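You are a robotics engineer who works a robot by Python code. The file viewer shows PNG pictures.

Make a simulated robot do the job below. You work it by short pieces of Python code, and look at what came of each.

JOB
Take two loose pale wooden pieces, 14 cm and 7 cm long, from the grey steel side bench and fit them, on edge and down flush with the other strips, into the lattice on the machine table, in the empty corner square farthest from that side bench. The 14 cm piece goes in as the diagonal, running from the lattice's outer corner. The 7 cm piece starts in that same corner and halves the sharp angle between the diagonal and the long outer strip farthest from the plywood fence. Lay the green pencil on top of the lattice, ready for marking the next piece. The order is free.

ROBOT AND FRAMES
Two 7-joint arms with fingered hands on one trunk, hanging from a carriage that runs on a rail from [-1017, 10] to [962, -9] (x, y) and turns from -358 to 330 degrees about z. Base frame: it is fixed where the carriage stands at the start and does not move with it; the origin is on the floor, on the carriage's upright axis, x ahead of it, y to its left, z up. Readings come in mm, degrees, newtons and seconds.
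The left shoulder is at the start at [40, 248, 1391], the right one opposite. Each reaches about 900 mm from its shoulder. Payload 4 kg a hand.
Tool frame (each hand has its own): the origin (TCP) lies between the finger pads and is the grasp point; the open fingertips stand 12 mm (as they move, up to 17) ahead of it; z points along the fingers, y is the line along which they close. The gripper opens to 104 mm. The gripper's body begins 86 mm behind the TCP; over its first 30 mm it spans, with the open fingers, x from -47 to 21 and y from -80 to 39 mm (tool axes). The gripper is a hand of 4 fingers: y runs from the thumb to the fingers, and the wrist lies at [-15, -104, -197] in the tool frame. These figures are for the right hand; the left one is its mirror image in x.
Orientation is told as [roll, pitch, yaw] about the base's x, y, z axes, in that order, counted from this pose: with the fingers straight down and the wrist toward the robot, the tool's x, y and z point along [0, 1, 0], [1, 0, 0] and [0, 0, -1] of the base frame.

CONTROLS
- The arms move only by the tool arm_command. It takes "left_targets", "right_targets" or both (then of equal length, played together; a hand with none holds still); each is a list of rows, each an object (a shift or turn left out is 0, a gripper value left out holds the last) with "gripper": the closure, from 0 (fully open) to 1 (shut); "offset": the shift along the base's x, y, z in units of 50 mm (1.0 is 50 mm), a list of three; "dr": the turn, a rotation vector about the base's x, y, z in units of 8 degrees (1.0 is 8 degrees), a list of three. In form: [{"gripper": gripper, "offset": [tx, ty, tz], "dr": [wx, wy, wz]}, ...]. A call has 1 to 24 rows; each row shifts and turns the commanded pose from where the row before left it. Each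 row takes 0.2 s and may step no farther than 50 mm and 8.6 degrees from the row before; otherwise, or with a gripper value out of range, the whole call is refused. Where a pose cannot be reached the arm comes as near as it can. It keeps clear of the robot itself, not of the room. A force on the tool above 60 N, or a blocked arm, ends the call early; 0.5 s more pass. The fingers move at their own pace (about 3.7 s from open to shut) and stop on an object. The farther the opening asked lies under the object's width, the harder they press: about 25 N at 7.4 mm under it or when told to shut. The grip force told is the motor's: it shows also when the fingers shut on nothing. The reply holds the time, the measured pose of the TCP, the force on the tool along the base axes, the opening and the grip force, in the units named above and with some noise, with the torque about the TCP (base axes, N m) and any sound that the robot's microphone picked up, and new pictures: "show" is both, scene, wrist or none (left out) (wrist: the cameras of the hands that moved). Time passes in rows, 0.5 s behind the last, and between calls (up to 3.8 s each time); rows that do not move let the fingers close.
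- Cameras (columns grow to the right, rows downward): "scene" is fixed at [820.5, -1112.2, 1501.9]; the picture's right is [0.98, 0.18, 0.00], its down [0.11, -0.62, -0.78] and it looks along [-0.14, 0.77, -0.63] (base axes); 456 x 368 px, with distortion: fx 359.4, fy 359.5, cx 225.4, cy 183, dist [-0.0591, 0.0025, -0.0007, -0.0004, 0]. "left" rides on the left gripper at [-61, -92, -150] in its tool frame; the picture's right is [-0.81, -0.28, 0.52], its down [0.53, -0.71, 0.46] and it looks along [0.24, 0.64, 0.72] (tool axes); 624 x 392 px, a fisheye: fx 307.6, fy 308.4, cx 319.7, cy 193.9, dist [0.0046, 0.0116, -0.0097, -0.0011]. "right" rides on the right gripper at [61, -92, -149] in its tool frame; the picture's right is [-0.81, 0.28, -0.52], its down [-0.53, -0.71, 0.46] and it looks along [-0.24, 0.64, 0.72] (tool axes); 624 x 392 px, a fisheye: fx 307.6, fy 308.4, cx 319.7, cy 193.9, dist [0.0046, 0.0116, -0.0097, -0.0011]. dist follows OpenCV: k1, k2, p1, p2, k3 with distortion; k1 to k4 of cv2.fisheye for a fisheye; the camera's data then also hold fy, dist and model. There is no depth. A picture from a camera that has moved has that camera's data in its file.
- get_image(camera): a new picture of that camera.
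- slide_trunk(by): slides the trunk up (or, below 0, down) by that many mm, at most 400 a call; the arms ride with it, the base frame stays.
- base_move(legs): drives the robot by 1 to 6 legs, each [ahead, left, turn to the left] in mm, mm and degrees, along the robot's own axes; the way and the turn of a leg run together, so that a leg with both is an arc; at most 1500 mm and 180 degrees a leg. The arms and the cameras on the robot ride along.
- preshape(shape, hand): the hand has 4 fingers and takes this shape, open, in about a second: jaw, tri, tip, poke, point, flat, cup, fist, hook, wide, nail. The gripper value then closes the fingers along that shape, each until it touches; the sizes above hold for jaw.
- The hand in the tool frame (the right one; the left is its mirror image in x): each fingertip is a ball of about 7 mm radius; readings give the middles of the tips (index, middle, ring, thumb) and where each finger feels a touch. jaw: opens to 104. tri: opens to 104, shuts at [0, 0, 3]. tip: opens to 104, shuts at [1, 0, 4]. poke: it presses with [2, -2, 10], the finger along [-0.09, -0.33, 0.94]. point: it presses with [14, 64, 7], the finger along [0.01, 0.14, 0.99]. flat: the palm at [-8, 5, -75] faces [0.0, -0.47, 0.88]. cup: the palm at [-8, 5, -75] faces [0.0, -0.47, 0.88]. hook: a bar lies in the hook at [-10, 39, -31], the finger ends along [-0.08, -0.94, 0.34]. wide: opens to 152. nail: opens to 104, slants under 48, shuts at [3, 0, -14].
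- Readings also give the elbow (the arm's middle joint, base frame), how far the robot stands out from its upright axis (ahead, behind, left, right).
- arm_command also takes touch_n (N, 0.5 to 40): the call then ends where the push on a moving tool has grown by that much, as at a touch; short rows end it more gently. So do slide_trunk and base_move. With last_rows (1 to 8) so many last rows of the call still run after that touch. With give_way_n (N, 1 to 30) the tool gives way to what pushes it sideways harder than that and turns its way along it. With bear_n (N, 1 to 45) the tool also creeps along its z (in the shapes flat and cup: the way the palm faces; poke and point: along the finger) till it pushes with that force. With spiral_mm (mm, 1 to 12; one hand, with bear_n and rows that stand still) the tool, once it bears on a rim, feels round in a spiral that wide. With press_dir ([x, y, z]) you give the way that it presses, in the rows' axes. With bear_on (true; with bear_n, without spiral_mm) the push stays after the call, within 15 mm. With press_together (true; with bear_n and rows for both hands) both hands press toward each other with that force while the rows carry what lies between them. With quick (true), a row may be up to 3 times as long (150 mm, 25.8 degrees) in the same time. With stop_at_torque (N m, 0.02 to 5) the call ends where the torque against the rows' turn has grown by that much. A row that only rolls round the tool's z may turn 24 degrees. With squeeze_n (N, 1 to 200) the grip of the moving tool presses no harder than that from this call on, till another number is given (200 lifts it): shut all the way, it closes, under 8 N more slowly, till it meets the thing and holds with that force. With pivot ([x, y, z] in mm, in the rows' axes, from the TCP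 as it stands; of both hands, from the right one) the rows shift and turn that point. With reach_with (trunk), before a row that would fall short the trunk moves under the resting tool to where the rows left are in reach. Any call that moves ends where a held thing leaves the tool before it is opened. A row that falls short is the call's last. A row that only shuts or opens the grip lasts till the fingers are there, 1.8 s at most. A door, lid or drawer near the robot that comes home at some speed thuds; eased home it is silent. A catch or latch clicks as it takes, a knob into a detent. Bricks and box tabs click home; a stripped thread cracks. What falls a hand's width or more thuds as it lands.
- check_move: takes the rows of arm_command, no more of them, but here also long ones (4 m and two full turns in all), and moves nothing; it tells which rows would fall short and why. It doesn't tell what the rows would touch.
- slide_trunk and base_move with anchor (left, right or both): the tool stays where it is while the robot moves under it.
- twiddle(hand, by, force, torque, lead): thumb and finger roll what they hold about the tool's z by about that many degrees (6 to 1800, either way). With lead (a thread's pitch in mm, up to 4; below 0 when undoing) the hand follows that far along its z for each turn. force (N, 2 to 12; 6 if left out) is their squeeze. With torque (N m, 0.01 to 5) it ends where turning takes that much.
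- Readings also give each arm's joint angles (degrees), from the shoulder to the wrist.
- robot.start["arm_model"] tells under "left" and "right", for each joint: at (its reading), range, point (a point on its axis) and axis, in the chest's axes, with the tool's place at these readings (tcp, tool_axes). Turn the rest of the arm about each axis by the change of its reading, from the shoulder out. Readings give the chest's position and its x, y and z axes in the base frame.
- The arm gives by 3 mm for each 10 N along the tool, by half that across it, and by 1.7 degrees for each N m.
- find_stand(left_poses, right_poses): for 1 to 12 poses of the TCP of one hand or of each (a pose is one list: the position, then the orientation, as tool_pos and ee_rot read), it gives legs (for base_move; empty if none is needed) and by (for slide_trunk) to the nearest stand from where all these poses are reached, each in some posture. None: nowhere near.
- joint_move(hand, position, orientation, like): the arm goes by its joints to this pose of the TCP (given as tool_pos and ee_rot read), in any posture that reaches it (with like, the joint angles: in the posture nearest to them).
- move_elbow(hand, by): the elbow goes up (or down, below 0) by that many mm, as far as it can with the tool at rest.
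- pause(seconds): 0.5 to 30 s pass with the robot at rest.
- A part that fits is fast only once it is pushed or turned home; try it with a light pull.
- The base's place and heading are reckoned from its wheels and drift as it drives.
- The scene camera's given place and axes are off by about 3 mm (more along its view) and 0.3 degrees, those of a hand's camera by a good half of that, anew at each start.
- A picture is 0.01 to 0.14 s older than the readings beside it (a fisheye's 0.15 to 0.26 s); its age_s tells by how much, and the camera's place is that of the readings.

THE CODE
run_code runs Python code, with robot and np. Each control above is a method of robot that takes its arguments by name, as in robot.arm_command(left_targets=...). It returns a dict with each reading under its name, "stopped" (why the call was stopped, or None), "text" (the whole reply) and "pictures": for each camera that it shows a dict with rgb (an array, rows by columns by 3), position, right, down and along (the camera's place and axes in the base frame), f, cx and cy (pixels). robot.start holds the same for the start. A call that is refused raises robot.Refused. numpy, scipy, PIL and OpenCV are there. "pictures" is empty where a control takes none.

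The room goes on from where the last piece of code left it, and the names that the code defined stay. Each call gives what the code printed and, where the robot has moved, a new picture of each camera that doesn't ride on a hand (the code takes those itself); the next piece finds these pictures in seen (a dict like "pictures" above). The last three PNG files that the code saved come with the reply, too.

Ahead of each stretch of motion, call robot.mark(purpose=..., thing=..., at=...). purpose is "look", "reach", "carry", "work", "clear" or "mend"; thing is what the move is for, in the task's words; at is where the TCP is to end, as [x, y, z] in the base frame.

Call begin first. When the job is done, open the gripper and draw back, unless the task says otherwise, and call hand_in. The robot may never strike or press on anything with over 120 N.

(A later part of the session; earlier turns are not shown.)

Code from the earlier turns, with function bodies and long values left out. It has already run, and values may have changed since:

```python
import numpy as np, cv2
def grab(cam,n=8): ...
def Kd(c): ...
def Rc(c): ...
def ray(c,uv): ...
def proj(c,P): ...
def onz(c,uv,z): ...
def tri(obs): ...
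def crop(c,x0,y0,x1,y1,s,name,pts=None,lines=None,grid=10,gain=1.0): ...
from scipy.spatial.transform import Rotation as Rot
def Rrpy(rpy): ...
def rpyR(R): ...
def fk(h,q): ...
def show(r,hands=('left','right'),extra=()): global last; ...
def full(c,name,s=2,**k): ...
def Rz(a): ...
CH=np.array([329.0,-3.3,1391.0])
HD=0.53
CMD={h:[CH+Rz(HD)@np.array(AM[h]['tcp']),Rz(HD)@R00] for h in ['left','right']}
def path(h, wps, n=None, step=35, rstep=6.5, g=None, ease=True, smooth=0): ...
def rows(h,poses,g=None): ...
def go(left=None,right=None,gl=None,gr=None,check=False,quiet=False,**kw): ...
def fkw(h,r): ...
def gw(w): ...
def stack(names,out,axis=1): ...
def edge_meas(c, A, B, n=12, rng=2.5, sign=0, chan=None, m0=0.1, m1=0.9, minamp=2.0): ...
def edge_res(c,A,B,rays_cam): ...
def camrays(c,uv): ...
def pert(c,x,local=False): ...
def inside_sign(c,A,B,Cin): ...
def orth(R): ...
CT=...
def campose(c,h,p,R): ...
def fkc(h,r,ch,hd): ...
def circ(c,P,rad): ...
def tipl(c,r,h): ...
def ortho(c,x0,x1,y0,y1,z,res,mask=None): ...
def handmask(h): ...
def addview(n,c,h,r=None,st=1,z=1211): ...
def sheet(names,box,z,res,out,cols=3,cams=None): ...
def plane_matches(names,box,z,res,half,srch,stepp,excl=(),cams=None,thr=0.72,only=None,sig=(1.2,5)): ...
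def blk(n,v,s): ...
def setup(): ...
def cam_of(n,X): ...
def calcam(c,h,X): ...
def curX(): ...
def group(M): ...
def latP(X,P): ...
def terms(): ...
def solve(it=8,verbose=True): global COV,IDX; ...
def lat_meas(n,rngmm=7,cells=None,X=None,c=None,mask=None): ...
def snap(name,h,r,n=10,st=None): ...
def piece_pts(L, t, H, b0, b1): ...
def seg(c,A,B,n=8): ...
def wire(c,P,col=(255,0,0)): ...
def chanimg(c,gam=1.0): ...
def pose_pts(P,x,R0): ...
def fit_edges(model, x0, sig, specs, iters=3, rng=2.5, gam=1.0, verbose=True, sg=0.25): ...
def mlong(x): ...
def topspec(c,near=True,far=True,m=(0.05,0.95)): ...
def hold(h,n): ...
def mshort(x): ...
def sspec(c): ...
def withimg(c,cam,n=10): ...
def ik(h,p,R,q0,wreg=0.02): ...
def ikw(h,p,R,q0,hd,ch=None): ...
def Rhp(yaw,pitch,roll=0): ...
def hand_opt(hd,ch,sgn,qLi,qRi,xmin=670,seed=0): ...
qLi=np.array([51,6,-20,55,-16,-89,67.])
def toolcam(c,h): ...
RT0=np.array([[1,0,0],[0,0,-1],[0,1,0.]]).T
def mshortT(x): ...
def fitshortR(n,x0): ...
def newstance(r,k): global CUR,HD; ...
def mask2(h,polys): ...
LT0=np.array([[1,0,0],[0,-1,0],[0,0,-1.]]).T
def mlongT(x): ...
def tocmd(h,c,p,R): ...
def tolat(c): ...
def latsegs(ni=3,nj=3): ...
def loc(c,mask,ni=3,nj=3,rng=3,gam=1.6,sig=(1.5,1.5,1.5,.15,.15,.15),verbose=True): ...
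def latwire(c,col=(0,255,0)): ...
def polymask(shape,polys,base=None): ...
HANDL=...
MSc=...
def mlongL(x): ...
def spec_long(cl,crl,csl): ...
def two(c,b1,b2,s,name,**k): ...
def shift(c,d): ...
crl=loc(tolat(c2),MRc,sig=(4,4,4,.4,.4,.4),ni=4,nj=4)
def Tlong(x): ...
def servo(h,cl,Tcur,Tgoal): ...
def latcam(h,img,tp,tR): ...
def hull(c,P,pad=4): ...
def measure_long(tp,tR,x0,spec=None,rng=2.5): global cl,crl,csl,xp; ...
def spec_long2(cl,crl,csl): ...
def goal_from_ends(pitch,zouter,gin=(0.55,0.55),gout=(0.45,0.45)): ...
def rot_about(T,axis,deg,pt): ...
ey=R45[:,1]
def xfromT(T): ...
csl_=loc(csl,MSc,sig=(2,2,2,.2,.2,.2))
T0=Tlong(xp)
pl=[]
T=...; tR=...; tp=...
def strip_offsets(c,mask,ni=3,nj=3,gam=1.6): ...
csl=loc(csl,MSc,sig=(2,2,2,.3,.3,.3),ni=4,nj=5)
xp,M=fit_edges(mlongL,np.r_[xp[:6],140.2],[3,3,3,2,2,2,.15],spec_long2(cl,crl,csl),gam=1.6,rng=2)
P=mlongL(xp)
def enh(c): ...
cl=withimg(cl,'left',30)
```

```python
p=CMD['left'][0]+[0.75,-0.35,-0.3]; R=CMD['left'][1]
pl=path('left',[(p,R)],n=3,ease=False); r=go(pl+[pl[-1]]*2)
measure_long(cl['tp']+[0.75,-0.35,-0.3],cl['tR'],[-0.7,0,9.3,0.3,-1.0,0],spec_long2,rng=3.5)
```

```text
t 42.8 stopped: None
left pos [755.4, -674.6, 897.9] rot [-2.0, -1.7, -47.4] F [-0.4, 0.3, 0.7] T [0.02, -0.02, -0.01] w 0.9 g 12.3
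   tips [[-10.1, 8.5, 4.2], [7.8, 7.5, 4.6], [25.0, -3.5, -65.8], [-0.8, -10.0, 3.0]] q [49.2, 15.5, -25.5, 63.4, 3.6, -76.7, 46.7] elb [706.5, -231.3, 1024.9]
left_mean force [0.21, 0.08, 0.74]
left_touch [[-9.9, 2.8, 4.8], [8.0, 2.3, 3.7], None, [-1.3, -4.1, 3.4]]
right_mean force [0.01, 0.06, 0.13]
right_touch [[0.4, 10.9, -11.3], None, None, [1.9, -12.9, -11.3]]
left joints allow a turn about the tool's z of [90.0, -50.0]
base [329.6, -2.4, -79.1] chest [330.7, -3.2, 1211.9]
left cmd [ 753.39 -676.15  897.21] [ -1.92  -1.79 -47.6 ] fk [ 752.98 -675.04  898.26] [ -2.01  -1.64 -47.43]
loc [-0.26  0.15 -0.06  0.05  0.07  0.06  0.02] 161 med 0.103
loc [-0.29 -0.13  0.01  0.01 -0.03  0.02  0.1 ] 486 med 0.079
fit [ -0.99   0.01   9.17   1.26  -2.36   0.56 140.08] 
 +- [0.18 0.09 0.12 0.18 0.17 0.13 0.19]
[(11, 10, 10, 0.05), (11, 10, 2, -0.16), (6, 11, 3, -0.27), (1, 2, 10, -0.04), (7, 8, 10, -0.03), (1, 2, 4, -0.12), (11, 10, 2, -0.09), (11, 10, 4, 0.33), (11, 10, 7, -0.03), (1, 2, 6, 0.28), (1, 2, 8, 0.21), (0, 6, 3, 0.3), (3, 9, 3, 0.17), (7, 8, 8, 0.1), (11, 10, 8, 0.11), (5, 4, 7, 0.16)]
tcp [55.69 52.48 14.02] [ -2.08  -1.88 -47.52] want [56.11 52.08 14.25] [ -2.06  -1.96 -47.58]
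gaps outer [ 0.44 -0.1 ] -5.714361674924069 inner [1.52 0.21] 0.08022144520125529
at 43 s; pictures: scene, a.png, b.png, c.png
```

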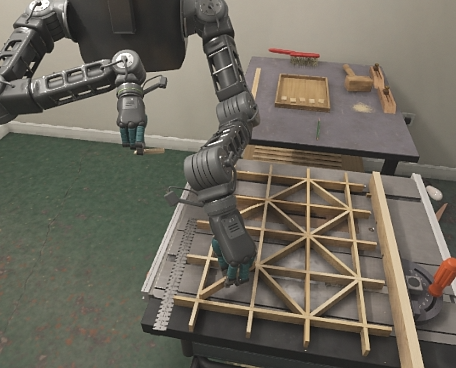

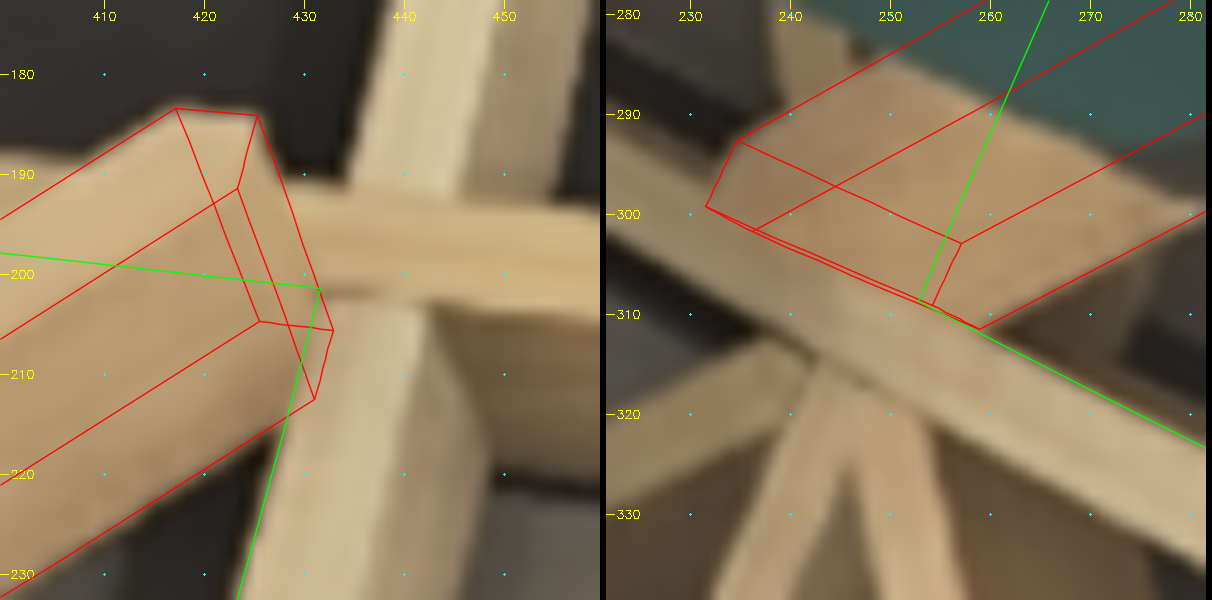

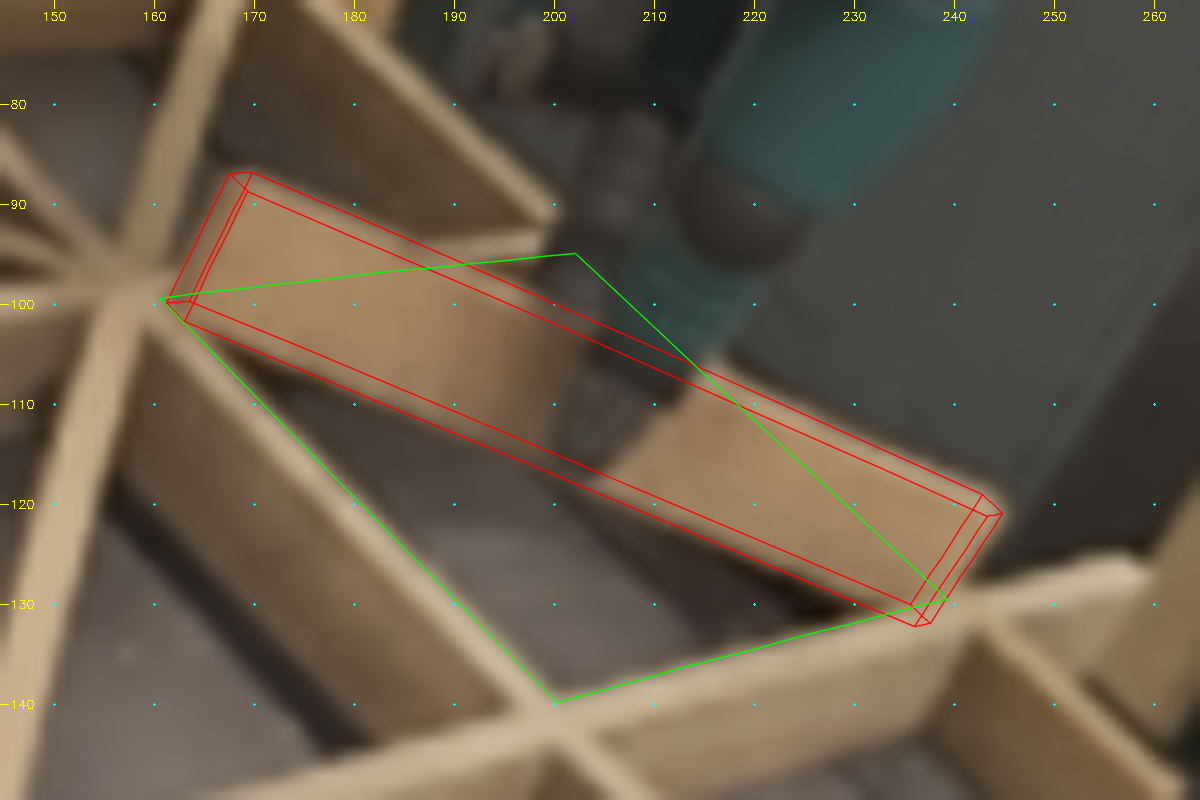

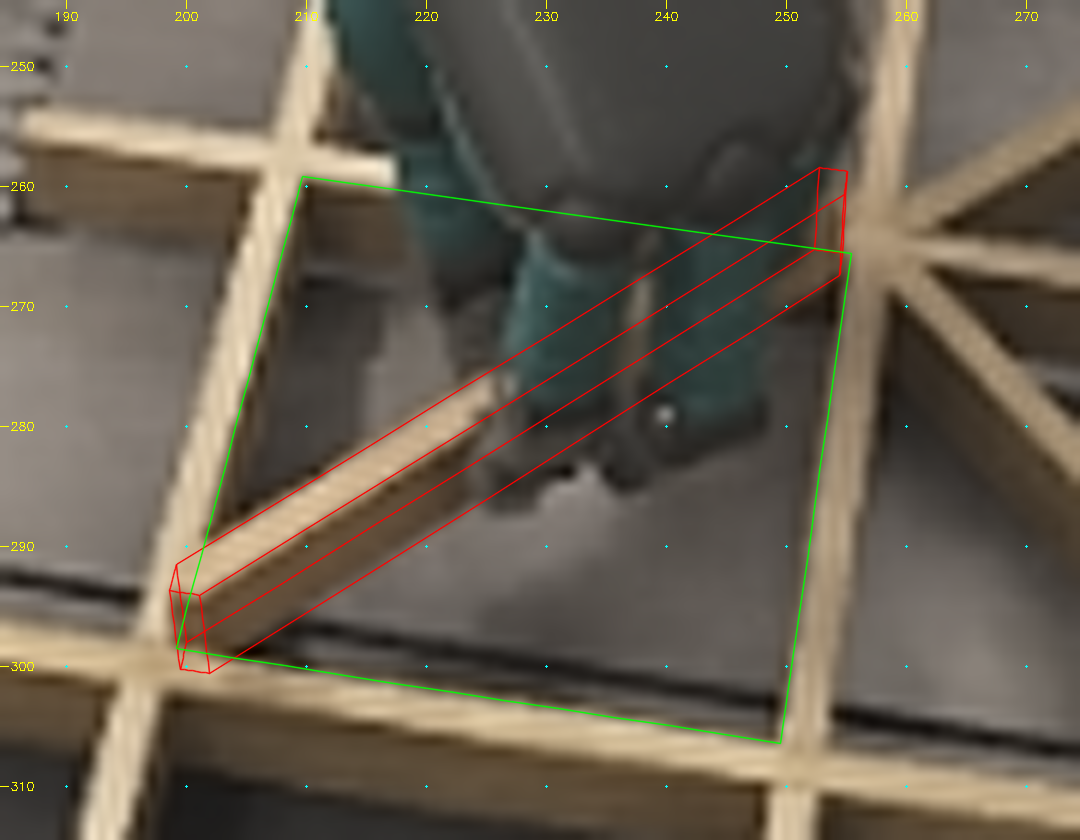

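```python
d=np.array([1.2,-0.7,0.2]); p=CMD['left'][0]+d; R=CMD['left'][1]
pl=path('left',[(p,R)],n=3,ease=False); r=go(pl+[pl[-1]]*2)
measure_long(cl['tp']+d,cl['tR'],[-0.5,-0.3,9.3,1,-1.0,0],spec_long2,rng=3.5)
```

```text
t 43.9 stopped: None
left pos [755.9, -675.0, 898.3] rot [-2.0, -1.7, -47.4] F [0.0, 1.2, -0.1] T [-0.01, -0.03, 0.0] w 0.8 g 12.5
   tips [[-10.5, 7.3, 5.0], [7.8, 7.5, 4.6], [25.0, -3.5, -65.8], [-0.8, -10.0, 3.0]] q [49.4, 15.5, -25.4, 63.0, 3.7, -76.4, 46.5] elb [703.8, -230.7, 1029.0]
left_mean force [0.17, 0.26, -0.4]
left_touch [[-9.8, 3.3, 4.8], [8.1, 1.7, 4.6], None, [-0.8, -3.5, 3.4]]
right_mean force [-0.01, 0.24, 0.01]
right_touch [[0.7, 11.3, -10.8], None, None, [1.5, -13.1, -12.4]]
left joints allow a turn about the tool's z of [90.0, -50.0]
base [329.6, -2.4, -79.1] chest [330.5, -3.1, 1209.8]
left cmd [ 754.59 -676.85  897.41] [ -1.92  -1.79 -47.6 ] fk [ 754.54 -676.13  898.59] [ -2.09  -1.66 -47.49]
loc [ 0.18  0.25 -0.42 -0.03  0.07 -0.    0.03] 162 med 0.117
loc [ 0.02  0.25 -0.22 -0.02  0.01 -0.    0.1 ] 490 med 0.084
fit [ -0.81  -1.21   8.68   1.86   0.19  -0.38 140.04] 
 +- [0.19 0.1  0.13 0.2  0.19 0.15 0.22]
[(11, 10, 10, 0.03), (11, 10, 2, -0.28), (6, 11, 3, -0.28), (1, 2, 10, -0.03), (7, 8, 10, -0.03), (1, 2, 4, -0.22), (11, 10, 2, 0.03), (11, 10, 4, 0.25), (11, 10, 7, -0.09), (1, 2, 6, 0.28), (1, 2, 8, 0.24), (0, 6, 3, 0.27), (3, 9, 3, 0.26), (7, 8, 8, 0.08), (11, 10, 8, 0.04), (5, 4, 8, 0.31)]
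tcp [56.88 51.95 13.69] [ -2.15  -1.85 -47.52] want [56.89 51.78 14.22] [ -2.08  -1.88 -47.52]
gaps outer [ 0.14 -0.36] -3.0763673301554864 inner [0.18 2.  ] -3.5508439899374835
at 44 s; pictures: scene, a.png, b.png, c.png
```

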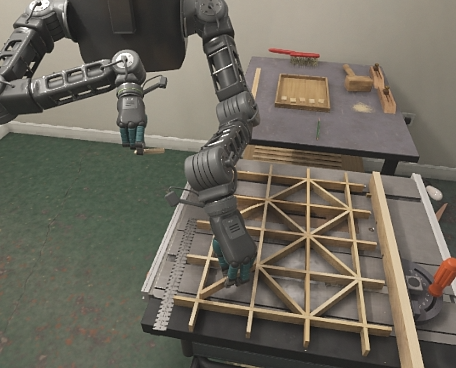

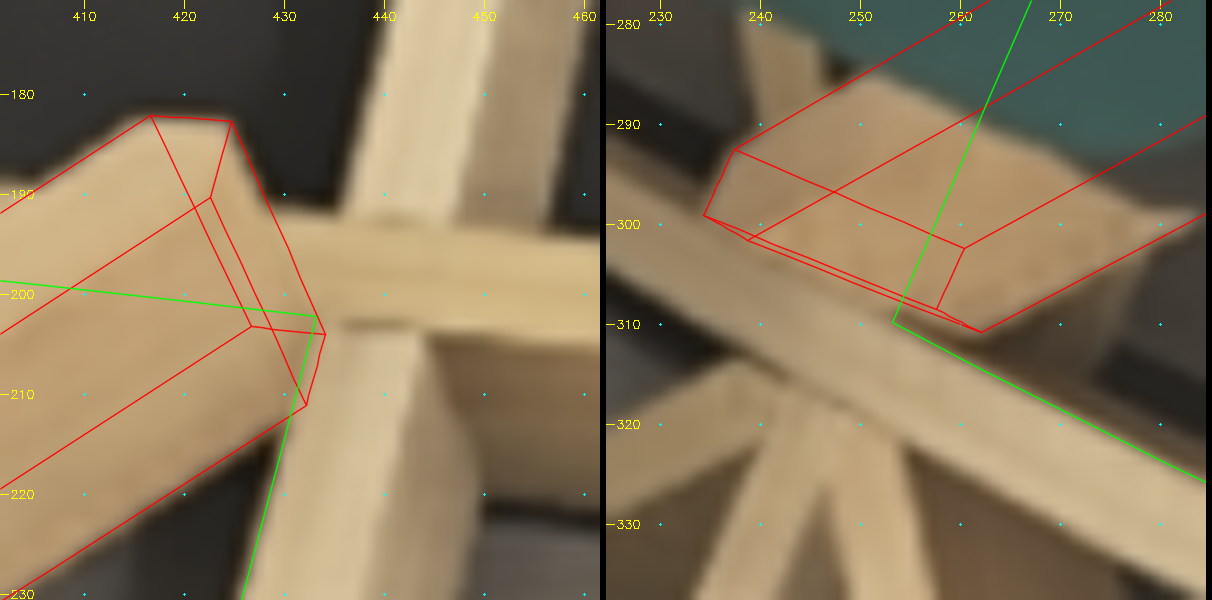

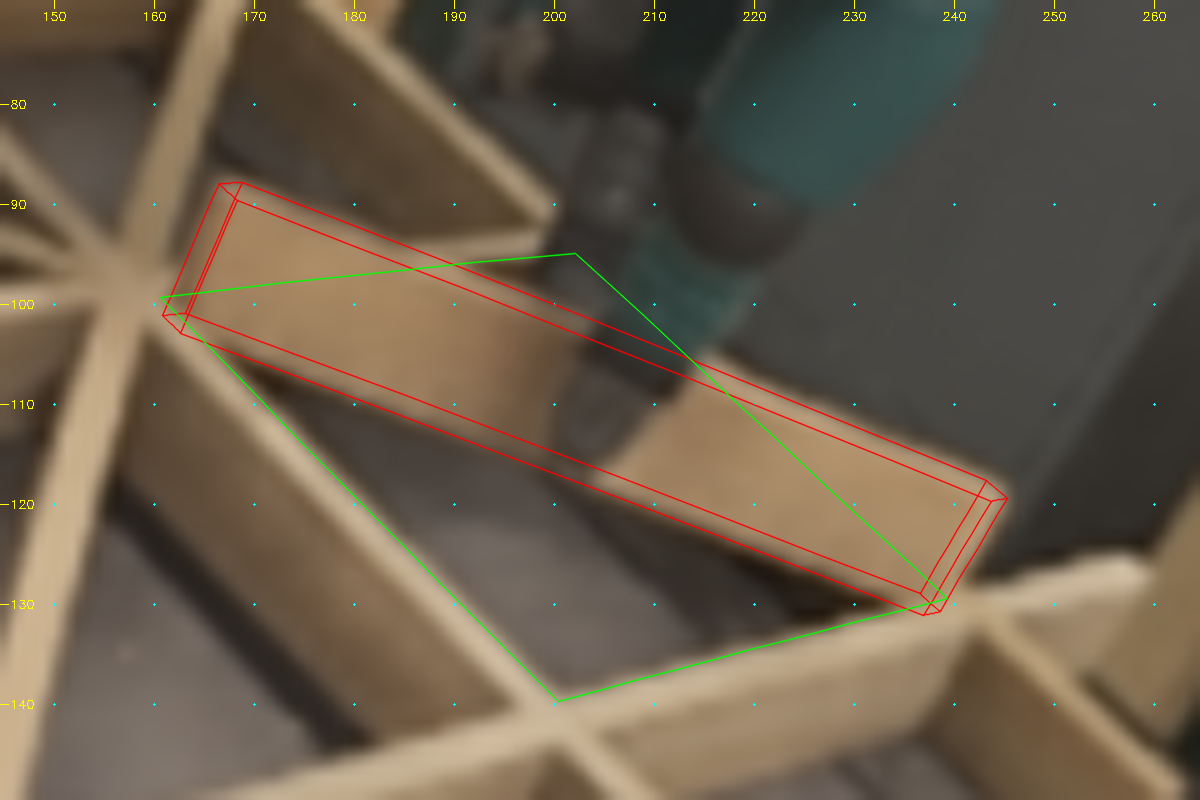

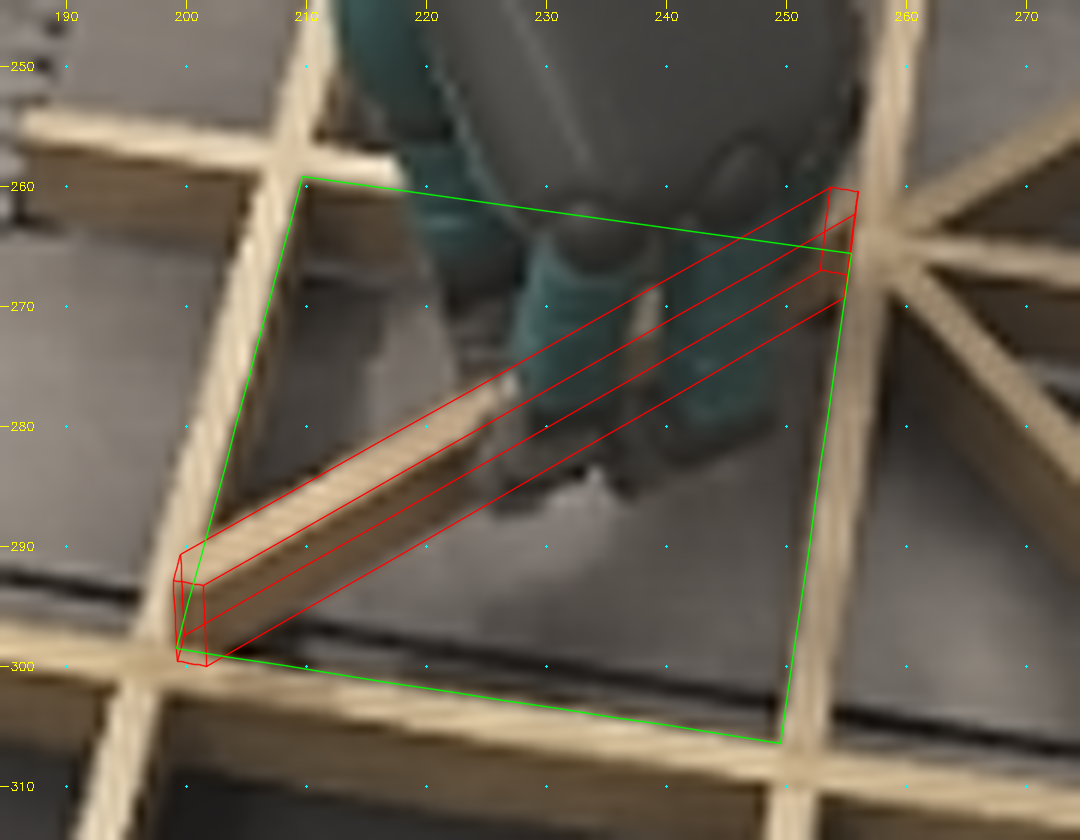

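```python
p0,R0_=CMD['left']; R=Rz(0.8)@R0_
pl=path('left',[(p0+[-0.4,1.3,-5],R),(p0+[-0.4,1.5,-22.5],R)],n=8,ease=False,step=3,rstep=5)
r=go(pl,touch_n=5)
print(r['text'])
def spec_long3(cl,crl,csl): return [(cl,11,10,7,.08,.42,12),(cl,1,2,7,.2,.42,10),(cl,7,8,10,.05,.35,10),
    (crl,11,10,1,.1,.3,6),(crl,11,10,1,.7,.9,6),(crl,1,2,7,.4,.55,6),
    (csl,7,8,10,.1,.42,8),(csl,11,10,7,.1,.4,8)]
dz=r['left_tool_pos'][2]-898.3
measure_long(cl['tp']+[-.4,1,dz],Rz(0.8)@cl['tR'],[0,0,max(-12,8.7+dz),0,0,0],spec_long3,rng=3)
```

```text
t 45.8 stopped: None
left pos [754.7, -674.9, 877.1] rot [-2.0, -1.8, -46.9] F [-0.3, 0.7, 3.1] T [-0.02, 0.0, 0.02] w 0.8 g 12.2
   tips [[-10.5, 7.3, 5.0], [9.0, 5.9, 3.5], [25.0, -3.5, -65.8], [-0.8, -10.0, 3.0]] q [48.2, 15.1, -25.7, 61.6, 2.7, -74.3, 47.8] elb [699.0, -231.3, 1020.3]
left_touch [[-10.7, 3.2, 3.3], [8.4, 1.9, 4.0], None, [-0.7, -4.8, 2.9]]
right_touch [[0.6, 10.8, -11.3], None, None, [2.3, -13.2, -11.0]]
left joints allow a turn about the tool's z of [90.0, -40.0]
base [329.6, -2.4, -79.1] chest [330.6, -3.3, 1209.9]
left cmd [ 754.19 -675.35  874.91] [ -1.92  -1.79 -46.8 ] fk [ 754.17 -675.09  877.93] [ -2.03  -1.72 -46.96]
time_s: 45.8
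left_tool_pos: [754.7, -674.9, 877.1]
left_ee_rot: [-2.0, -1.8, -46.9]
left_contact_force: [-0.3, 0.7, 3.1]
left_torque: [-0.02, 0.0, 0.02]
left_width: 0.8
left_grasp_force: 12.2
left_shape: tri
left_fingertips: [[-10.5, 7.3, 5.0], [9.0, 5.9, 3.5], [25.0, -3.5, -65.8], [-0.8, -10.0, 3.0]]
left_touch: [[-10.7, 3.2, 3.3], [8.4, 1.9, 4.0], -, [-0.7, -4.8, 2.9]]
left_joint angles: [48.2, 15.1, -25.7, 61.6, 2.7, -74.3, 47.8]
left_elbow: [699.0, -231.3, 1020.3]
right_tool_pos: [501.3, -446.1, 1008.0]
right_ee_rot: [-0.4, -19.8, -71.0]
right_contact_force: [-0.5, -0.5, 0.4]
right_torque: [0.01, 0.01, -0.05]
right_width: 18.2
right_grasp_force: 4.9
right_shape: nail
right_fingertips: [[3.4, 15.3, -13.4], [-7.4, -2.7, -56.9], [-25.2, -4.6, -63.5], [2.4, -18.1, -14.4]]
right_touch: [[0.6, 10.8, -11.3], -, -, [2.3, -13.2, -11.0]]
right_joint angles: [69.1, 14.4, -82.6, 118.1, 15.2, -98.8, 82.1]
right_elbow: [100.8, -397.4, 1099.8]
left joints allow a turn about the tool's z of: [90.0, -40.0]
trunk travel left (down, up): [-333.0, 430.0]
robot x, y, heading: [329.6, -2.4, -79.1]
stands out: [780.0, 94.0, 393.0, 364.0]
chest position: [330.6, -3.3, 1209.9]
chest axes: [[0.1943, -0.9809, 0.0001], [0.9809, 0.1943, 0.0], [-0.0001, 0.0001, 1.0]]
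loc [-0.04  0.42  0.86 -0.02 -0.09 -0.28 -0.03] 148 med 0.133
loc [-0.13  0.03 -0.15 -0.04 -0.01 -0.01  0.07] 416 med 0.075
fit [ -0.    -0.17 -11.04   1.38  -0.33   0.3  140.2 ] 
 +- [3.   0.16 0.17 0.21 0.26 0.26 0.15]
[(11, 10, 12, 0.02), (1, 2, 10, -0.04), (7, 8, 10, -0.09), (11, 10, 6, 0.63), (11, 10, 6, 0.02), (1, 2, 2, 0.55), (7, 8, 8, 0.12), (11, 10, 8, 0.08)]
tcp [56.51 52.78 -6.48] [ -2.11  -1.93 -47.  ] want [56.48 52.95 -7.51] [ -2.15  -1.85 -46.72]
gaps outer [0.65 0.31] -23.442805620220554 inner [0.73 0.05] -22.63604702118117
at 46 s; pictures: scene, a.png, b.png, c.png
```

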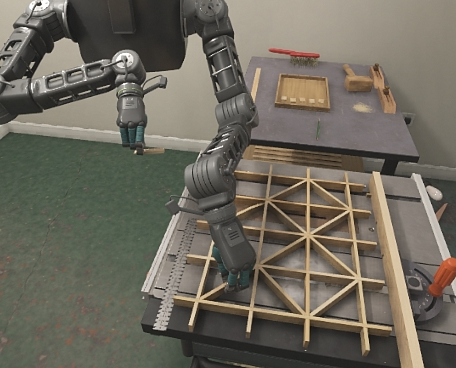

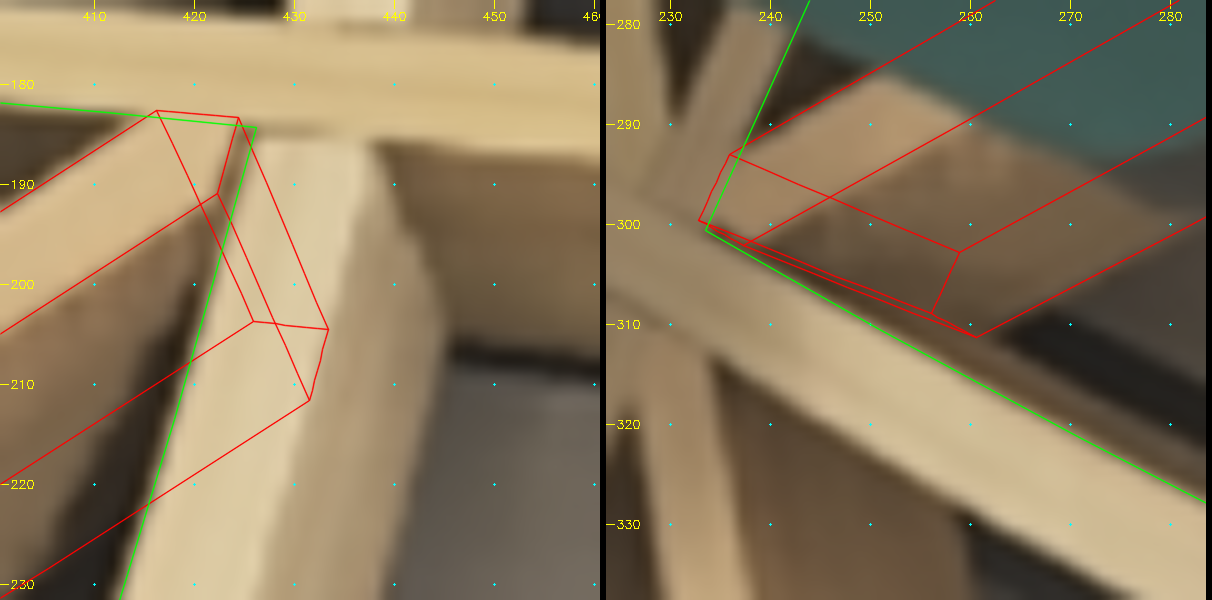

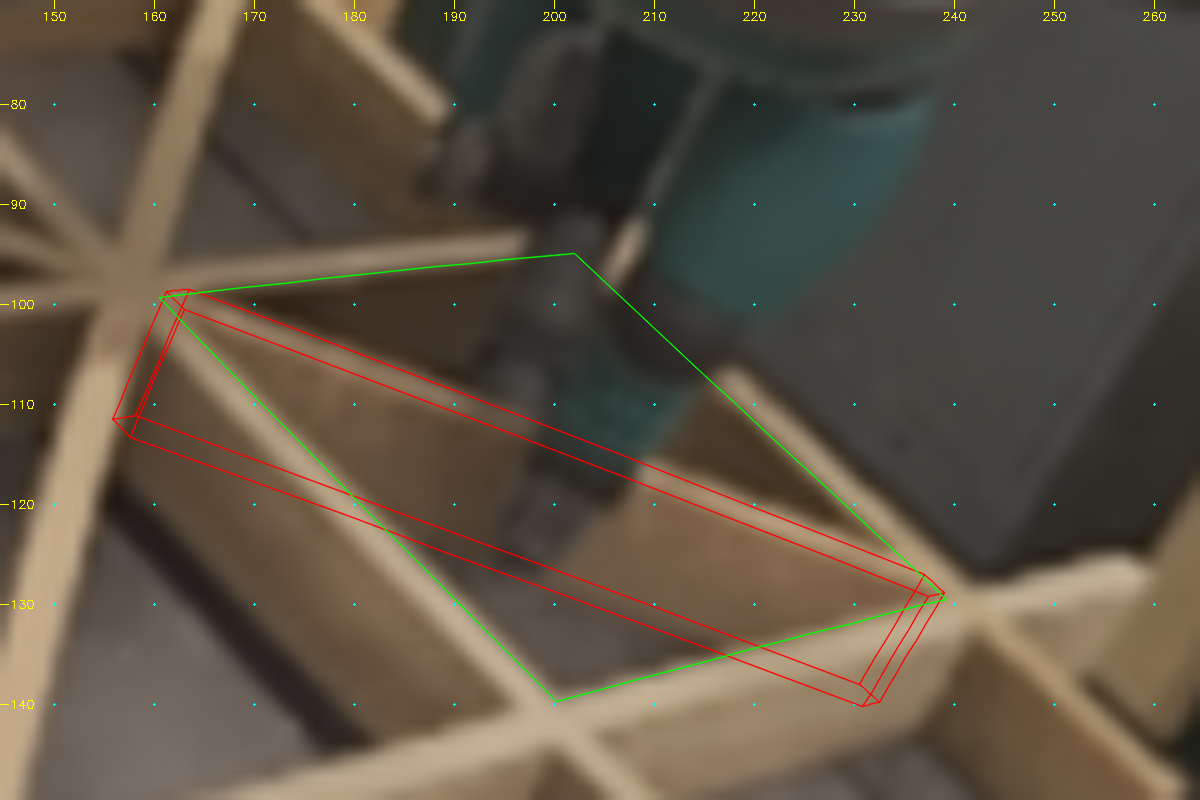

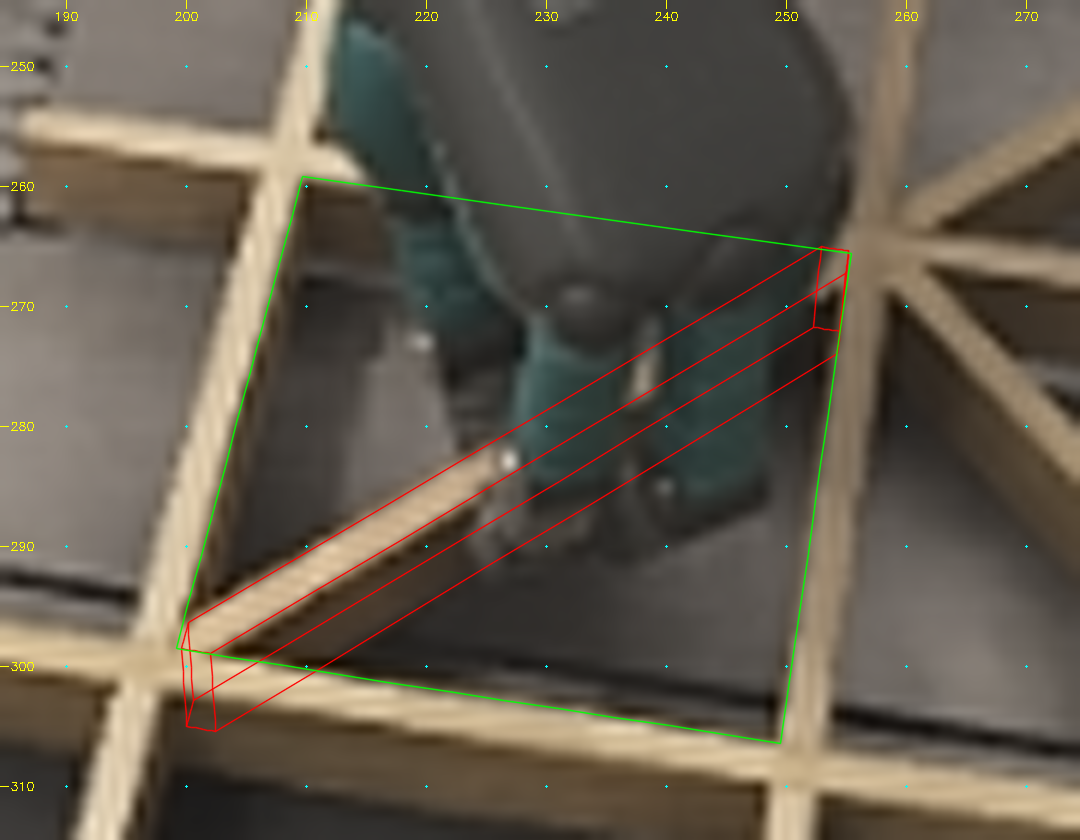

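```python
p0,R=CMD['left']
pl=path('left',[(p0+[0,0,-1.2],R)],n=1); r=go(pl+[pl[-1]]*2)
measure_long(cl['tp'],cl['tR'],[0,0,-11.8,0,0,0],spec_long3,rng=2)
fz=r['left_mean force'][2]
if fz>3:
    robot.mark(purpose='clear',thing='14 cm wooden piece',at=[755,-675,930])
    r=go(hold('left',1)+[[CMD['left'][0]+[0,0,2],R]]*2,gl=gw(26))
    measure_long(cl['tp'],cl['tR'],[0,0,-11.8,0,0,0],spec_long3,rng=2)
    crop(cl,200,130,500,392,4,'c.png',grid=0)
```

```text
t 46.5 stopped: None
left pos [754.8, -675.1, 876.9] rot [-2.0, -1.8, -46.9] F [-1.4, 0.6, 3.9] T [0.02, 0.0, 0.01] w 0.6 g 12.3
   tips [[-10.5, 7.3, 5.0], [9.0, 5.9, 3.5], [25.0, -3.5, -65.8], [-0.8, -10.0, 3.0]] q [48.2, 15.1, -25.7, 61.5, 2.6, -74.2, 47.8] elb [700.5, -229.9, 1019.6]
left_mean force [-0.32, 1.34, 3.98]
left_touch [[-10.3, 2.5, 3.9], [7.6, 2.7, 4.3], None, [-1.2, -4.9, 2.7]]
right_mean force [-0.16, 0.06, 0.02]
right_touch [[0.9, 11.2, -10.6], None, None, [2.1, -12.5, -12.0]]
left joints allow a turn about the tool's z of [80.0, -40.0]
base [329.6, -2.4, -79.1] chest [330.6, -3.3, 1209.9]
left cmd [ 754.19 -675.35  873.71] [ -1.92  -1.79 -46.8 ] fk [ 754.83 -675.17  877.51] [ -1.97  -1.79 -46.94]
loc [-0.13 -0.07 -0.94 -0.13 -0.07 -0.02 -0.03] 146 med 0.122
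loc [ 0.1  -0.09 -0.05  0.   -0.02  0.01  0.08] 395 med 0.073
fit [ -0.    -0.26 -11.44   0.85  -0.36   0.07 140.2 ] 
 +- [3.   0.15 0.16 0.2  0.25 0.25 0.15]
[(11, 10, 12, -0.01), (1, 2, 10, -0.02), (7, 8, 10, -0.05), (11, 10, 6, 0.29), (11, 10, 6, 0.01), (1, 2, 2, 0.39), (7, 8, 8, 0.08), (11, 10, 8, 0.06)]
tcp [56.57 52.34 -7.2 ] [ -2.14  -2.07 -47.01] want [56.51 52.78 -6.48] [ -2.11  -1.93 -47.  ]
gaps outer [0.6  0.37] -23.872575944171125 inner [0.39 0.38] -22.99750819190249
t 49.1 stopped: None
left pos [754.1, -674.0, 877.5] rot [-2.0, -1.8, -46.9] F [-0.9, 0.4, 0.4] T [0.04, 0.02, 0.01] w 25.8 g 0.0
   tips [[-8.0, 19.7, 4.0], [7.6, 20.4, 3.7], [24.9, -7.1, -54.8], [0.1, -21.8, 2.9]] q [48.0, 15.1, -25.6, 61.8, 2.7, -74.4, 47.8] elb [700.7, -228.8, 1021.2]
right_touch [[0.9, 10.7, -11.5], None, None, [2.0, -13.1, -12.0]]
left joints allow a turn about the tool's z of [90.0, -40.0]
base [329.6, -2.4, -79.1] chest [330.6, -3.2, 1209.8]
left cmd [ 754.19 -675.35  875.71] [ -1.92  -1.79 -46.8 ] fk [ 753.67 -674.16  876.97] [ -2.06  -1.6  -46.95]
loc [-0.87  0.88 -0.14  0.05  0.05 -0.04 -0.04] 147 med 0.109
loc [-0.04  0.15  0.04 -0.01  0.02 -0.    0.07] 397 med 0.074
fit [ -0.    -0.28 -11.56  -1.57  -0.35  -0.22 140.2 ] 
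 +- [3.   0.15 0.16 0.21 0.25 0.25 0.15]
[(11, 10, 12, 0.02), (1, 2, 10, -0.02), (7, 8, 10, -0.1), (11, 10, 6, 0.33), (11, 10, 6, 0.04), (1, 2, 1, 0.84), (7, 8, 8, 0.05), (11, 10, 8, 0.11)]
tcp [55.56 53.28 -7.46] [ -2.14  -2.   -47.05] want [56.57 52.34 -7.2 ] [ -2.14  -2.07 -47.01]
gaps outer [0.73 0.23] -23.977823169810684 inner [-0.23  1.  ] -23.123414211351466
at 49 s; pictures: scene, a.png, b.png, c.png
```

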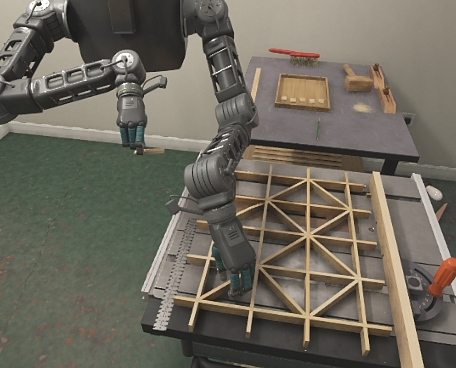

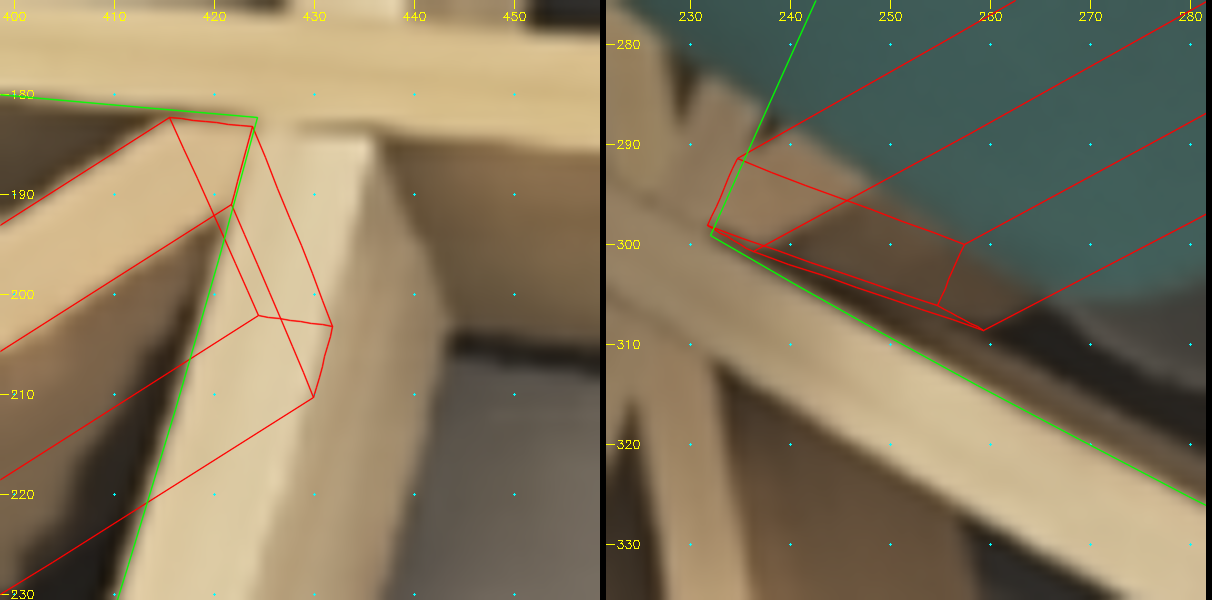

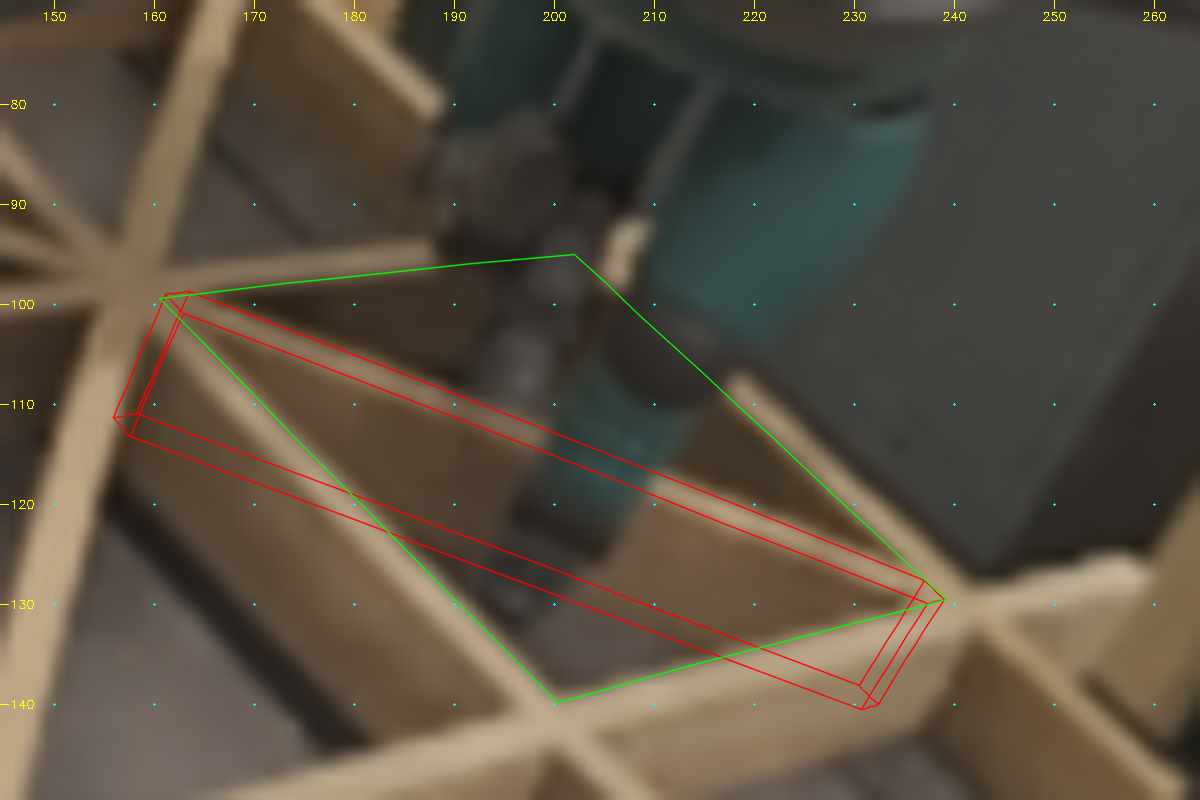

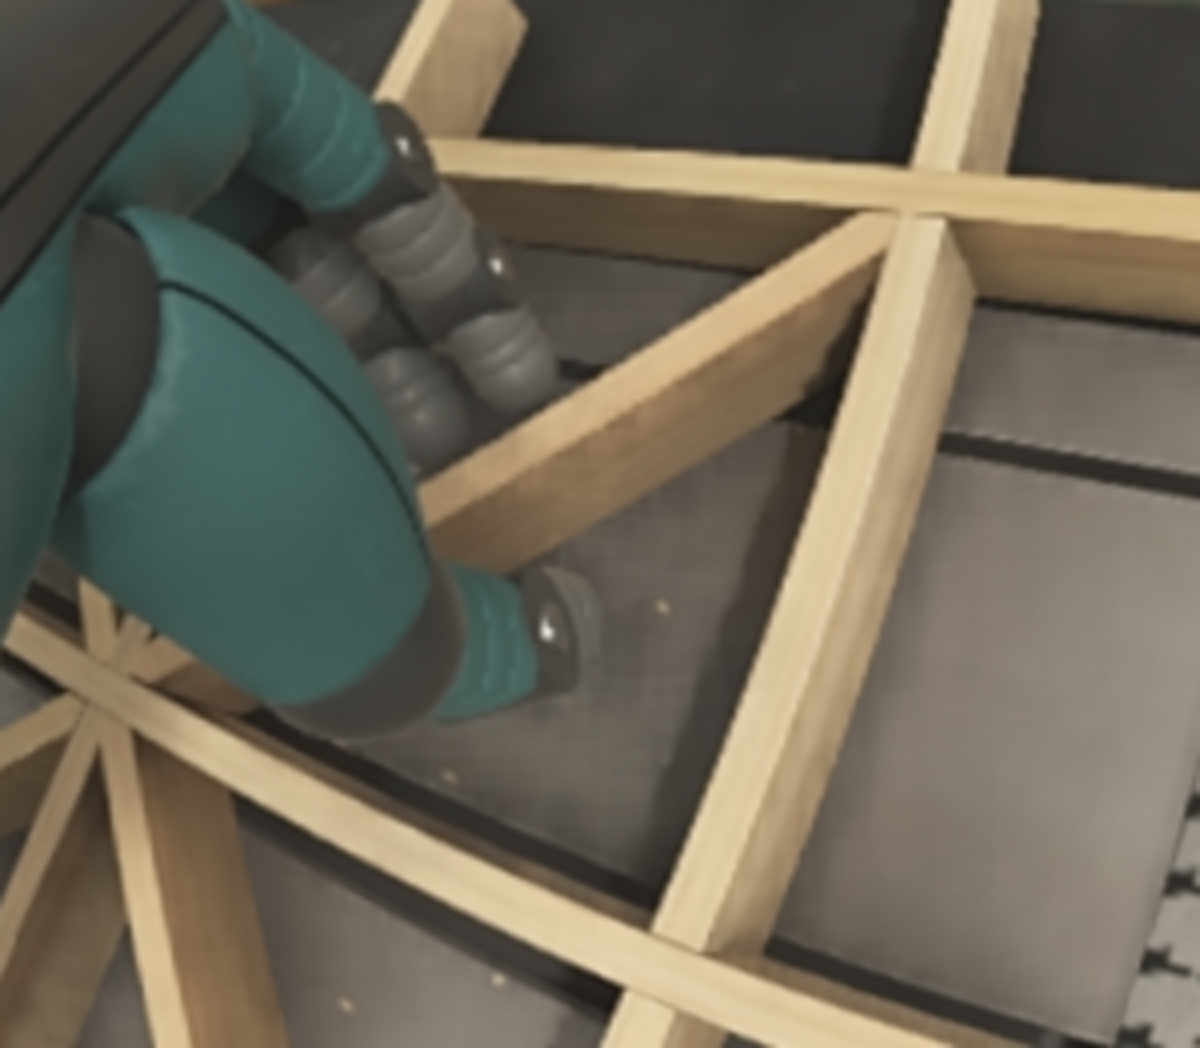

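```python
qL=np.array(last['left_joint angles']);qR=np.array(last['right_joint angles'])
for xm in (670,700):
    q=hand_opt(HD,CH,1,(qL+qLi)/2,qR,xmin=xm)
c=snap('R14','right',last); xb,t2=fitshortR('R14',[3.7,.3,-8.2,0,-2,-1])
# piece frame: origin at sharp tip, mid height
def TshortR(x):
    R=Rot.from_rotvec(np.radians(x[3:6])).as_matrix()@RT0; return np.array(x[:3])+R@[-21,0,0],R
def mul(A,B): return A[0]+A[1]@B[0],A[1]@B[1]
def inv(A): return -A[1].T@A[0],A[1].T
TILT=10
Rpl=Rot.from_euler('y',TILT,degrees=True).as_matrix()@LT0
TPL=(np.array([62.5,0,12-6.0])-Rpl@[-1,-1,3.5],Rpl)   # left tool in piece frame
print(TPL, Rpl@[0,0,-100])
for P,rp in (([700,-660,1060],[-48,15,-48]),([700,-650,1020],[-45,15,-45]),([690,-660,1040],[-50,20,-50])):
    TL=(np.array(P,float),Rrpy(rp)); TP=mul(TL,inv(TPL)); TR=mul(TP,inv(TshortR(xb)))
    a=ikw('left',*TL,qL,HD); b=ikw('right',*TR,qR,HD)
    print(P,'L',a[0].round(),round(a[1]),round(a[3]),'R',TR[0].round(),rpyR(TR[1]).round(),b[0].round(),round(b[1]),round(b[3]),'elb',b[2][3].round(),'wr',b[2][5].round(),'camR',(TR[0]+TR[1]@CT['right'][0]).round(),'camL',(TL[0]+TL[1]@CT['left'][0]).round())
```

```text
-78.85412889231125 [ 329.5   -3.1 1211. ] 1 cost 2.2 P [ 670. -667. 1100.] Lrpy [-39.   9. -61.] qL [ 54.  15.  -8.  78.  35. -87.  45.] qR [  83.    4. -100.   64.  -62.  -37.  107.] wristR [ 477. -543. 1084.] elbL [ 712. -246. 1051.]
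-78.85412889231125 [ 329.5   -3.1 1211. ] 1 cost 2.8 P [ 699. -633. 1167.] Lrpy [-49.   5. -58.] qL [ 51.  20.  -2.  90.  41. -87.  52.] qR [ 87.   4. -94.  68. -61. -29.  95.] wristR [ 497. -525. 1156.] elbL [ 738. -225. 1043.]
fit [ 3.39 -0.05 -8.89  0.25 -1.55 -1.68] 
 +- [0.12 0.45 0.72 0.53 1.   0.6 ]
[(1, 2, 12, 0.02), (7, 8, 9, 0.03), (2, 8, 4, -0.02), (5, 4, 8, -0.24)]
(array([64.09, -1.  ,  9.27]), array([[ 0.98,  0.  , -0.17],
       [ 0.  , -1.  ,  0.  ],
       [-0.17,  0.  , -0.98]])) [17.36  0.   98.48]
[700, -660, 1060] L [ 44.  12.   0.  84.  29. -84.  57.] 0 31 R [ 677. -698. 1078.] [-64. -51.  23.] [  90.   -9. -129.   42.  -73.  -41.  158.] 0 14 elb [ 228. -386. 1192.] wr [ 479. -596. 1059.] camR [ 555. -575. 1012.] camL [ 718. -575. 1225.]
[700, -650, 1020] L [ 40.  13.  -1.  87.  26. -83.  58.] 0 32 R [ 678. -689. 1036.] [-63. -54.  24.] [  84.  -12. -131.   35.  -78.  -45.  165.] 0 7 elb [ 240. -377. 1157.] wr [ 477. -594. 1013.] camR [ 554. -569.  970.] camL [ 709. -570. 1188.]
[690, -660, 1040] L [ 44.  11.   2.  81.  32. -85.  57.] 0 30 R [ 668. -698. 1059.] [-58. -48.  17.] [ 61.  -5. -57.  47. -10.  12.  21.] 0 18 elb [ 203. -362. 1068.] wr [ 472. -591. 1060.] camR [ 544. -569. 1008.] camL [ 724. -583. 1206.]
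at 49 s; pictures: none, as the robot has not moved
```

```python
def spheres(h,T):
    s=1 if h=='right' else -1
    S=[(0,0,0,22),(-5,30,-40,28),(0,-25,-45,22),(-12,15,-85,38),(-12,-30,-110,40),(-14,-70,-155,42),(-15,-104,-197,48),(64,-98,-156,28),(30,-90,-160,20)]
    if h=='right': S+=[(30,0,-8,15),(46,0,-8,15)]
    S=np.array(S,float); S[:,0]*=s; return S[:,:3]@T[1].T+T[0],S[:,3]
def clear(TL,TR):
    a,ra=spheres('left',TL); b,rb=spheres('right',TR); return (np.linalg.norm(a[:,None]-b[None],axis=2)-ra[:,None]-rb[None]).min()
TLh=(np.array([685,-655,1090.]),Rrpy([-40,8,-58])); TPh=mul(TLh,inv(TPL)); TRh=mul(TPh,inv(TshortR(xb)))
print(TRh[0],rpyR(TRh[1]),ikw('right',*TRh,qR,HD)[0],ikw('left',*TLh,qL,HD)[0])
TLpre=(TLh[0]+TLh[1]@[30,0,-45],TLh[1]); print(TLpre[0],ikw('left',*TLpre,qL,HD)[0])
pl=path('left',[(CMD['left'][0]+[0,0,55],None),TLpre],n=11,smooth=1); pl+= [pl[-1]]*4
pr=hold('right',2)+path('right',[TRh],n=13)
print([round(clear(a,b)) for a,b in zip(pl,pr)])
r_=go(pl,pr,check=True)
```

```text
[ 652.4  -687.16 1103.83] [-72.33 -60.72  17.96] [  85.38   -1.36 -112.81   56.67  -60.3   -48.29  128.13] [ 49.73  14.44  -3.96  83.12  32.09 -87.78  45.74]
[ 730.14 -629.29 1105.04] [ 49.41  18.29   0.29  84.84  35.5  -91.37  42.69]
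[149, 153, 152, 141, 129, 123, 123, 127, 110, 88, 69, 51, 36, 26, 23]
every row is in reach
left fingertips at the last pose, as now bent (base frame): [[734.0, -650.0, 1107.0], [745.0, -642.0, 1096.0], [776.0, -596.0, 1134.0], [719.0, -611.0, 1108.0]]
right fingertips at the last pose, as now bent (base frame): [[652.0, -670.0, 1116.0], [611.0, -643.0, 1112.0], [595.0, -646.0, 1119.0], [634.0, -674.0, 1087.0]]
at 49 s; pictures: scene
```

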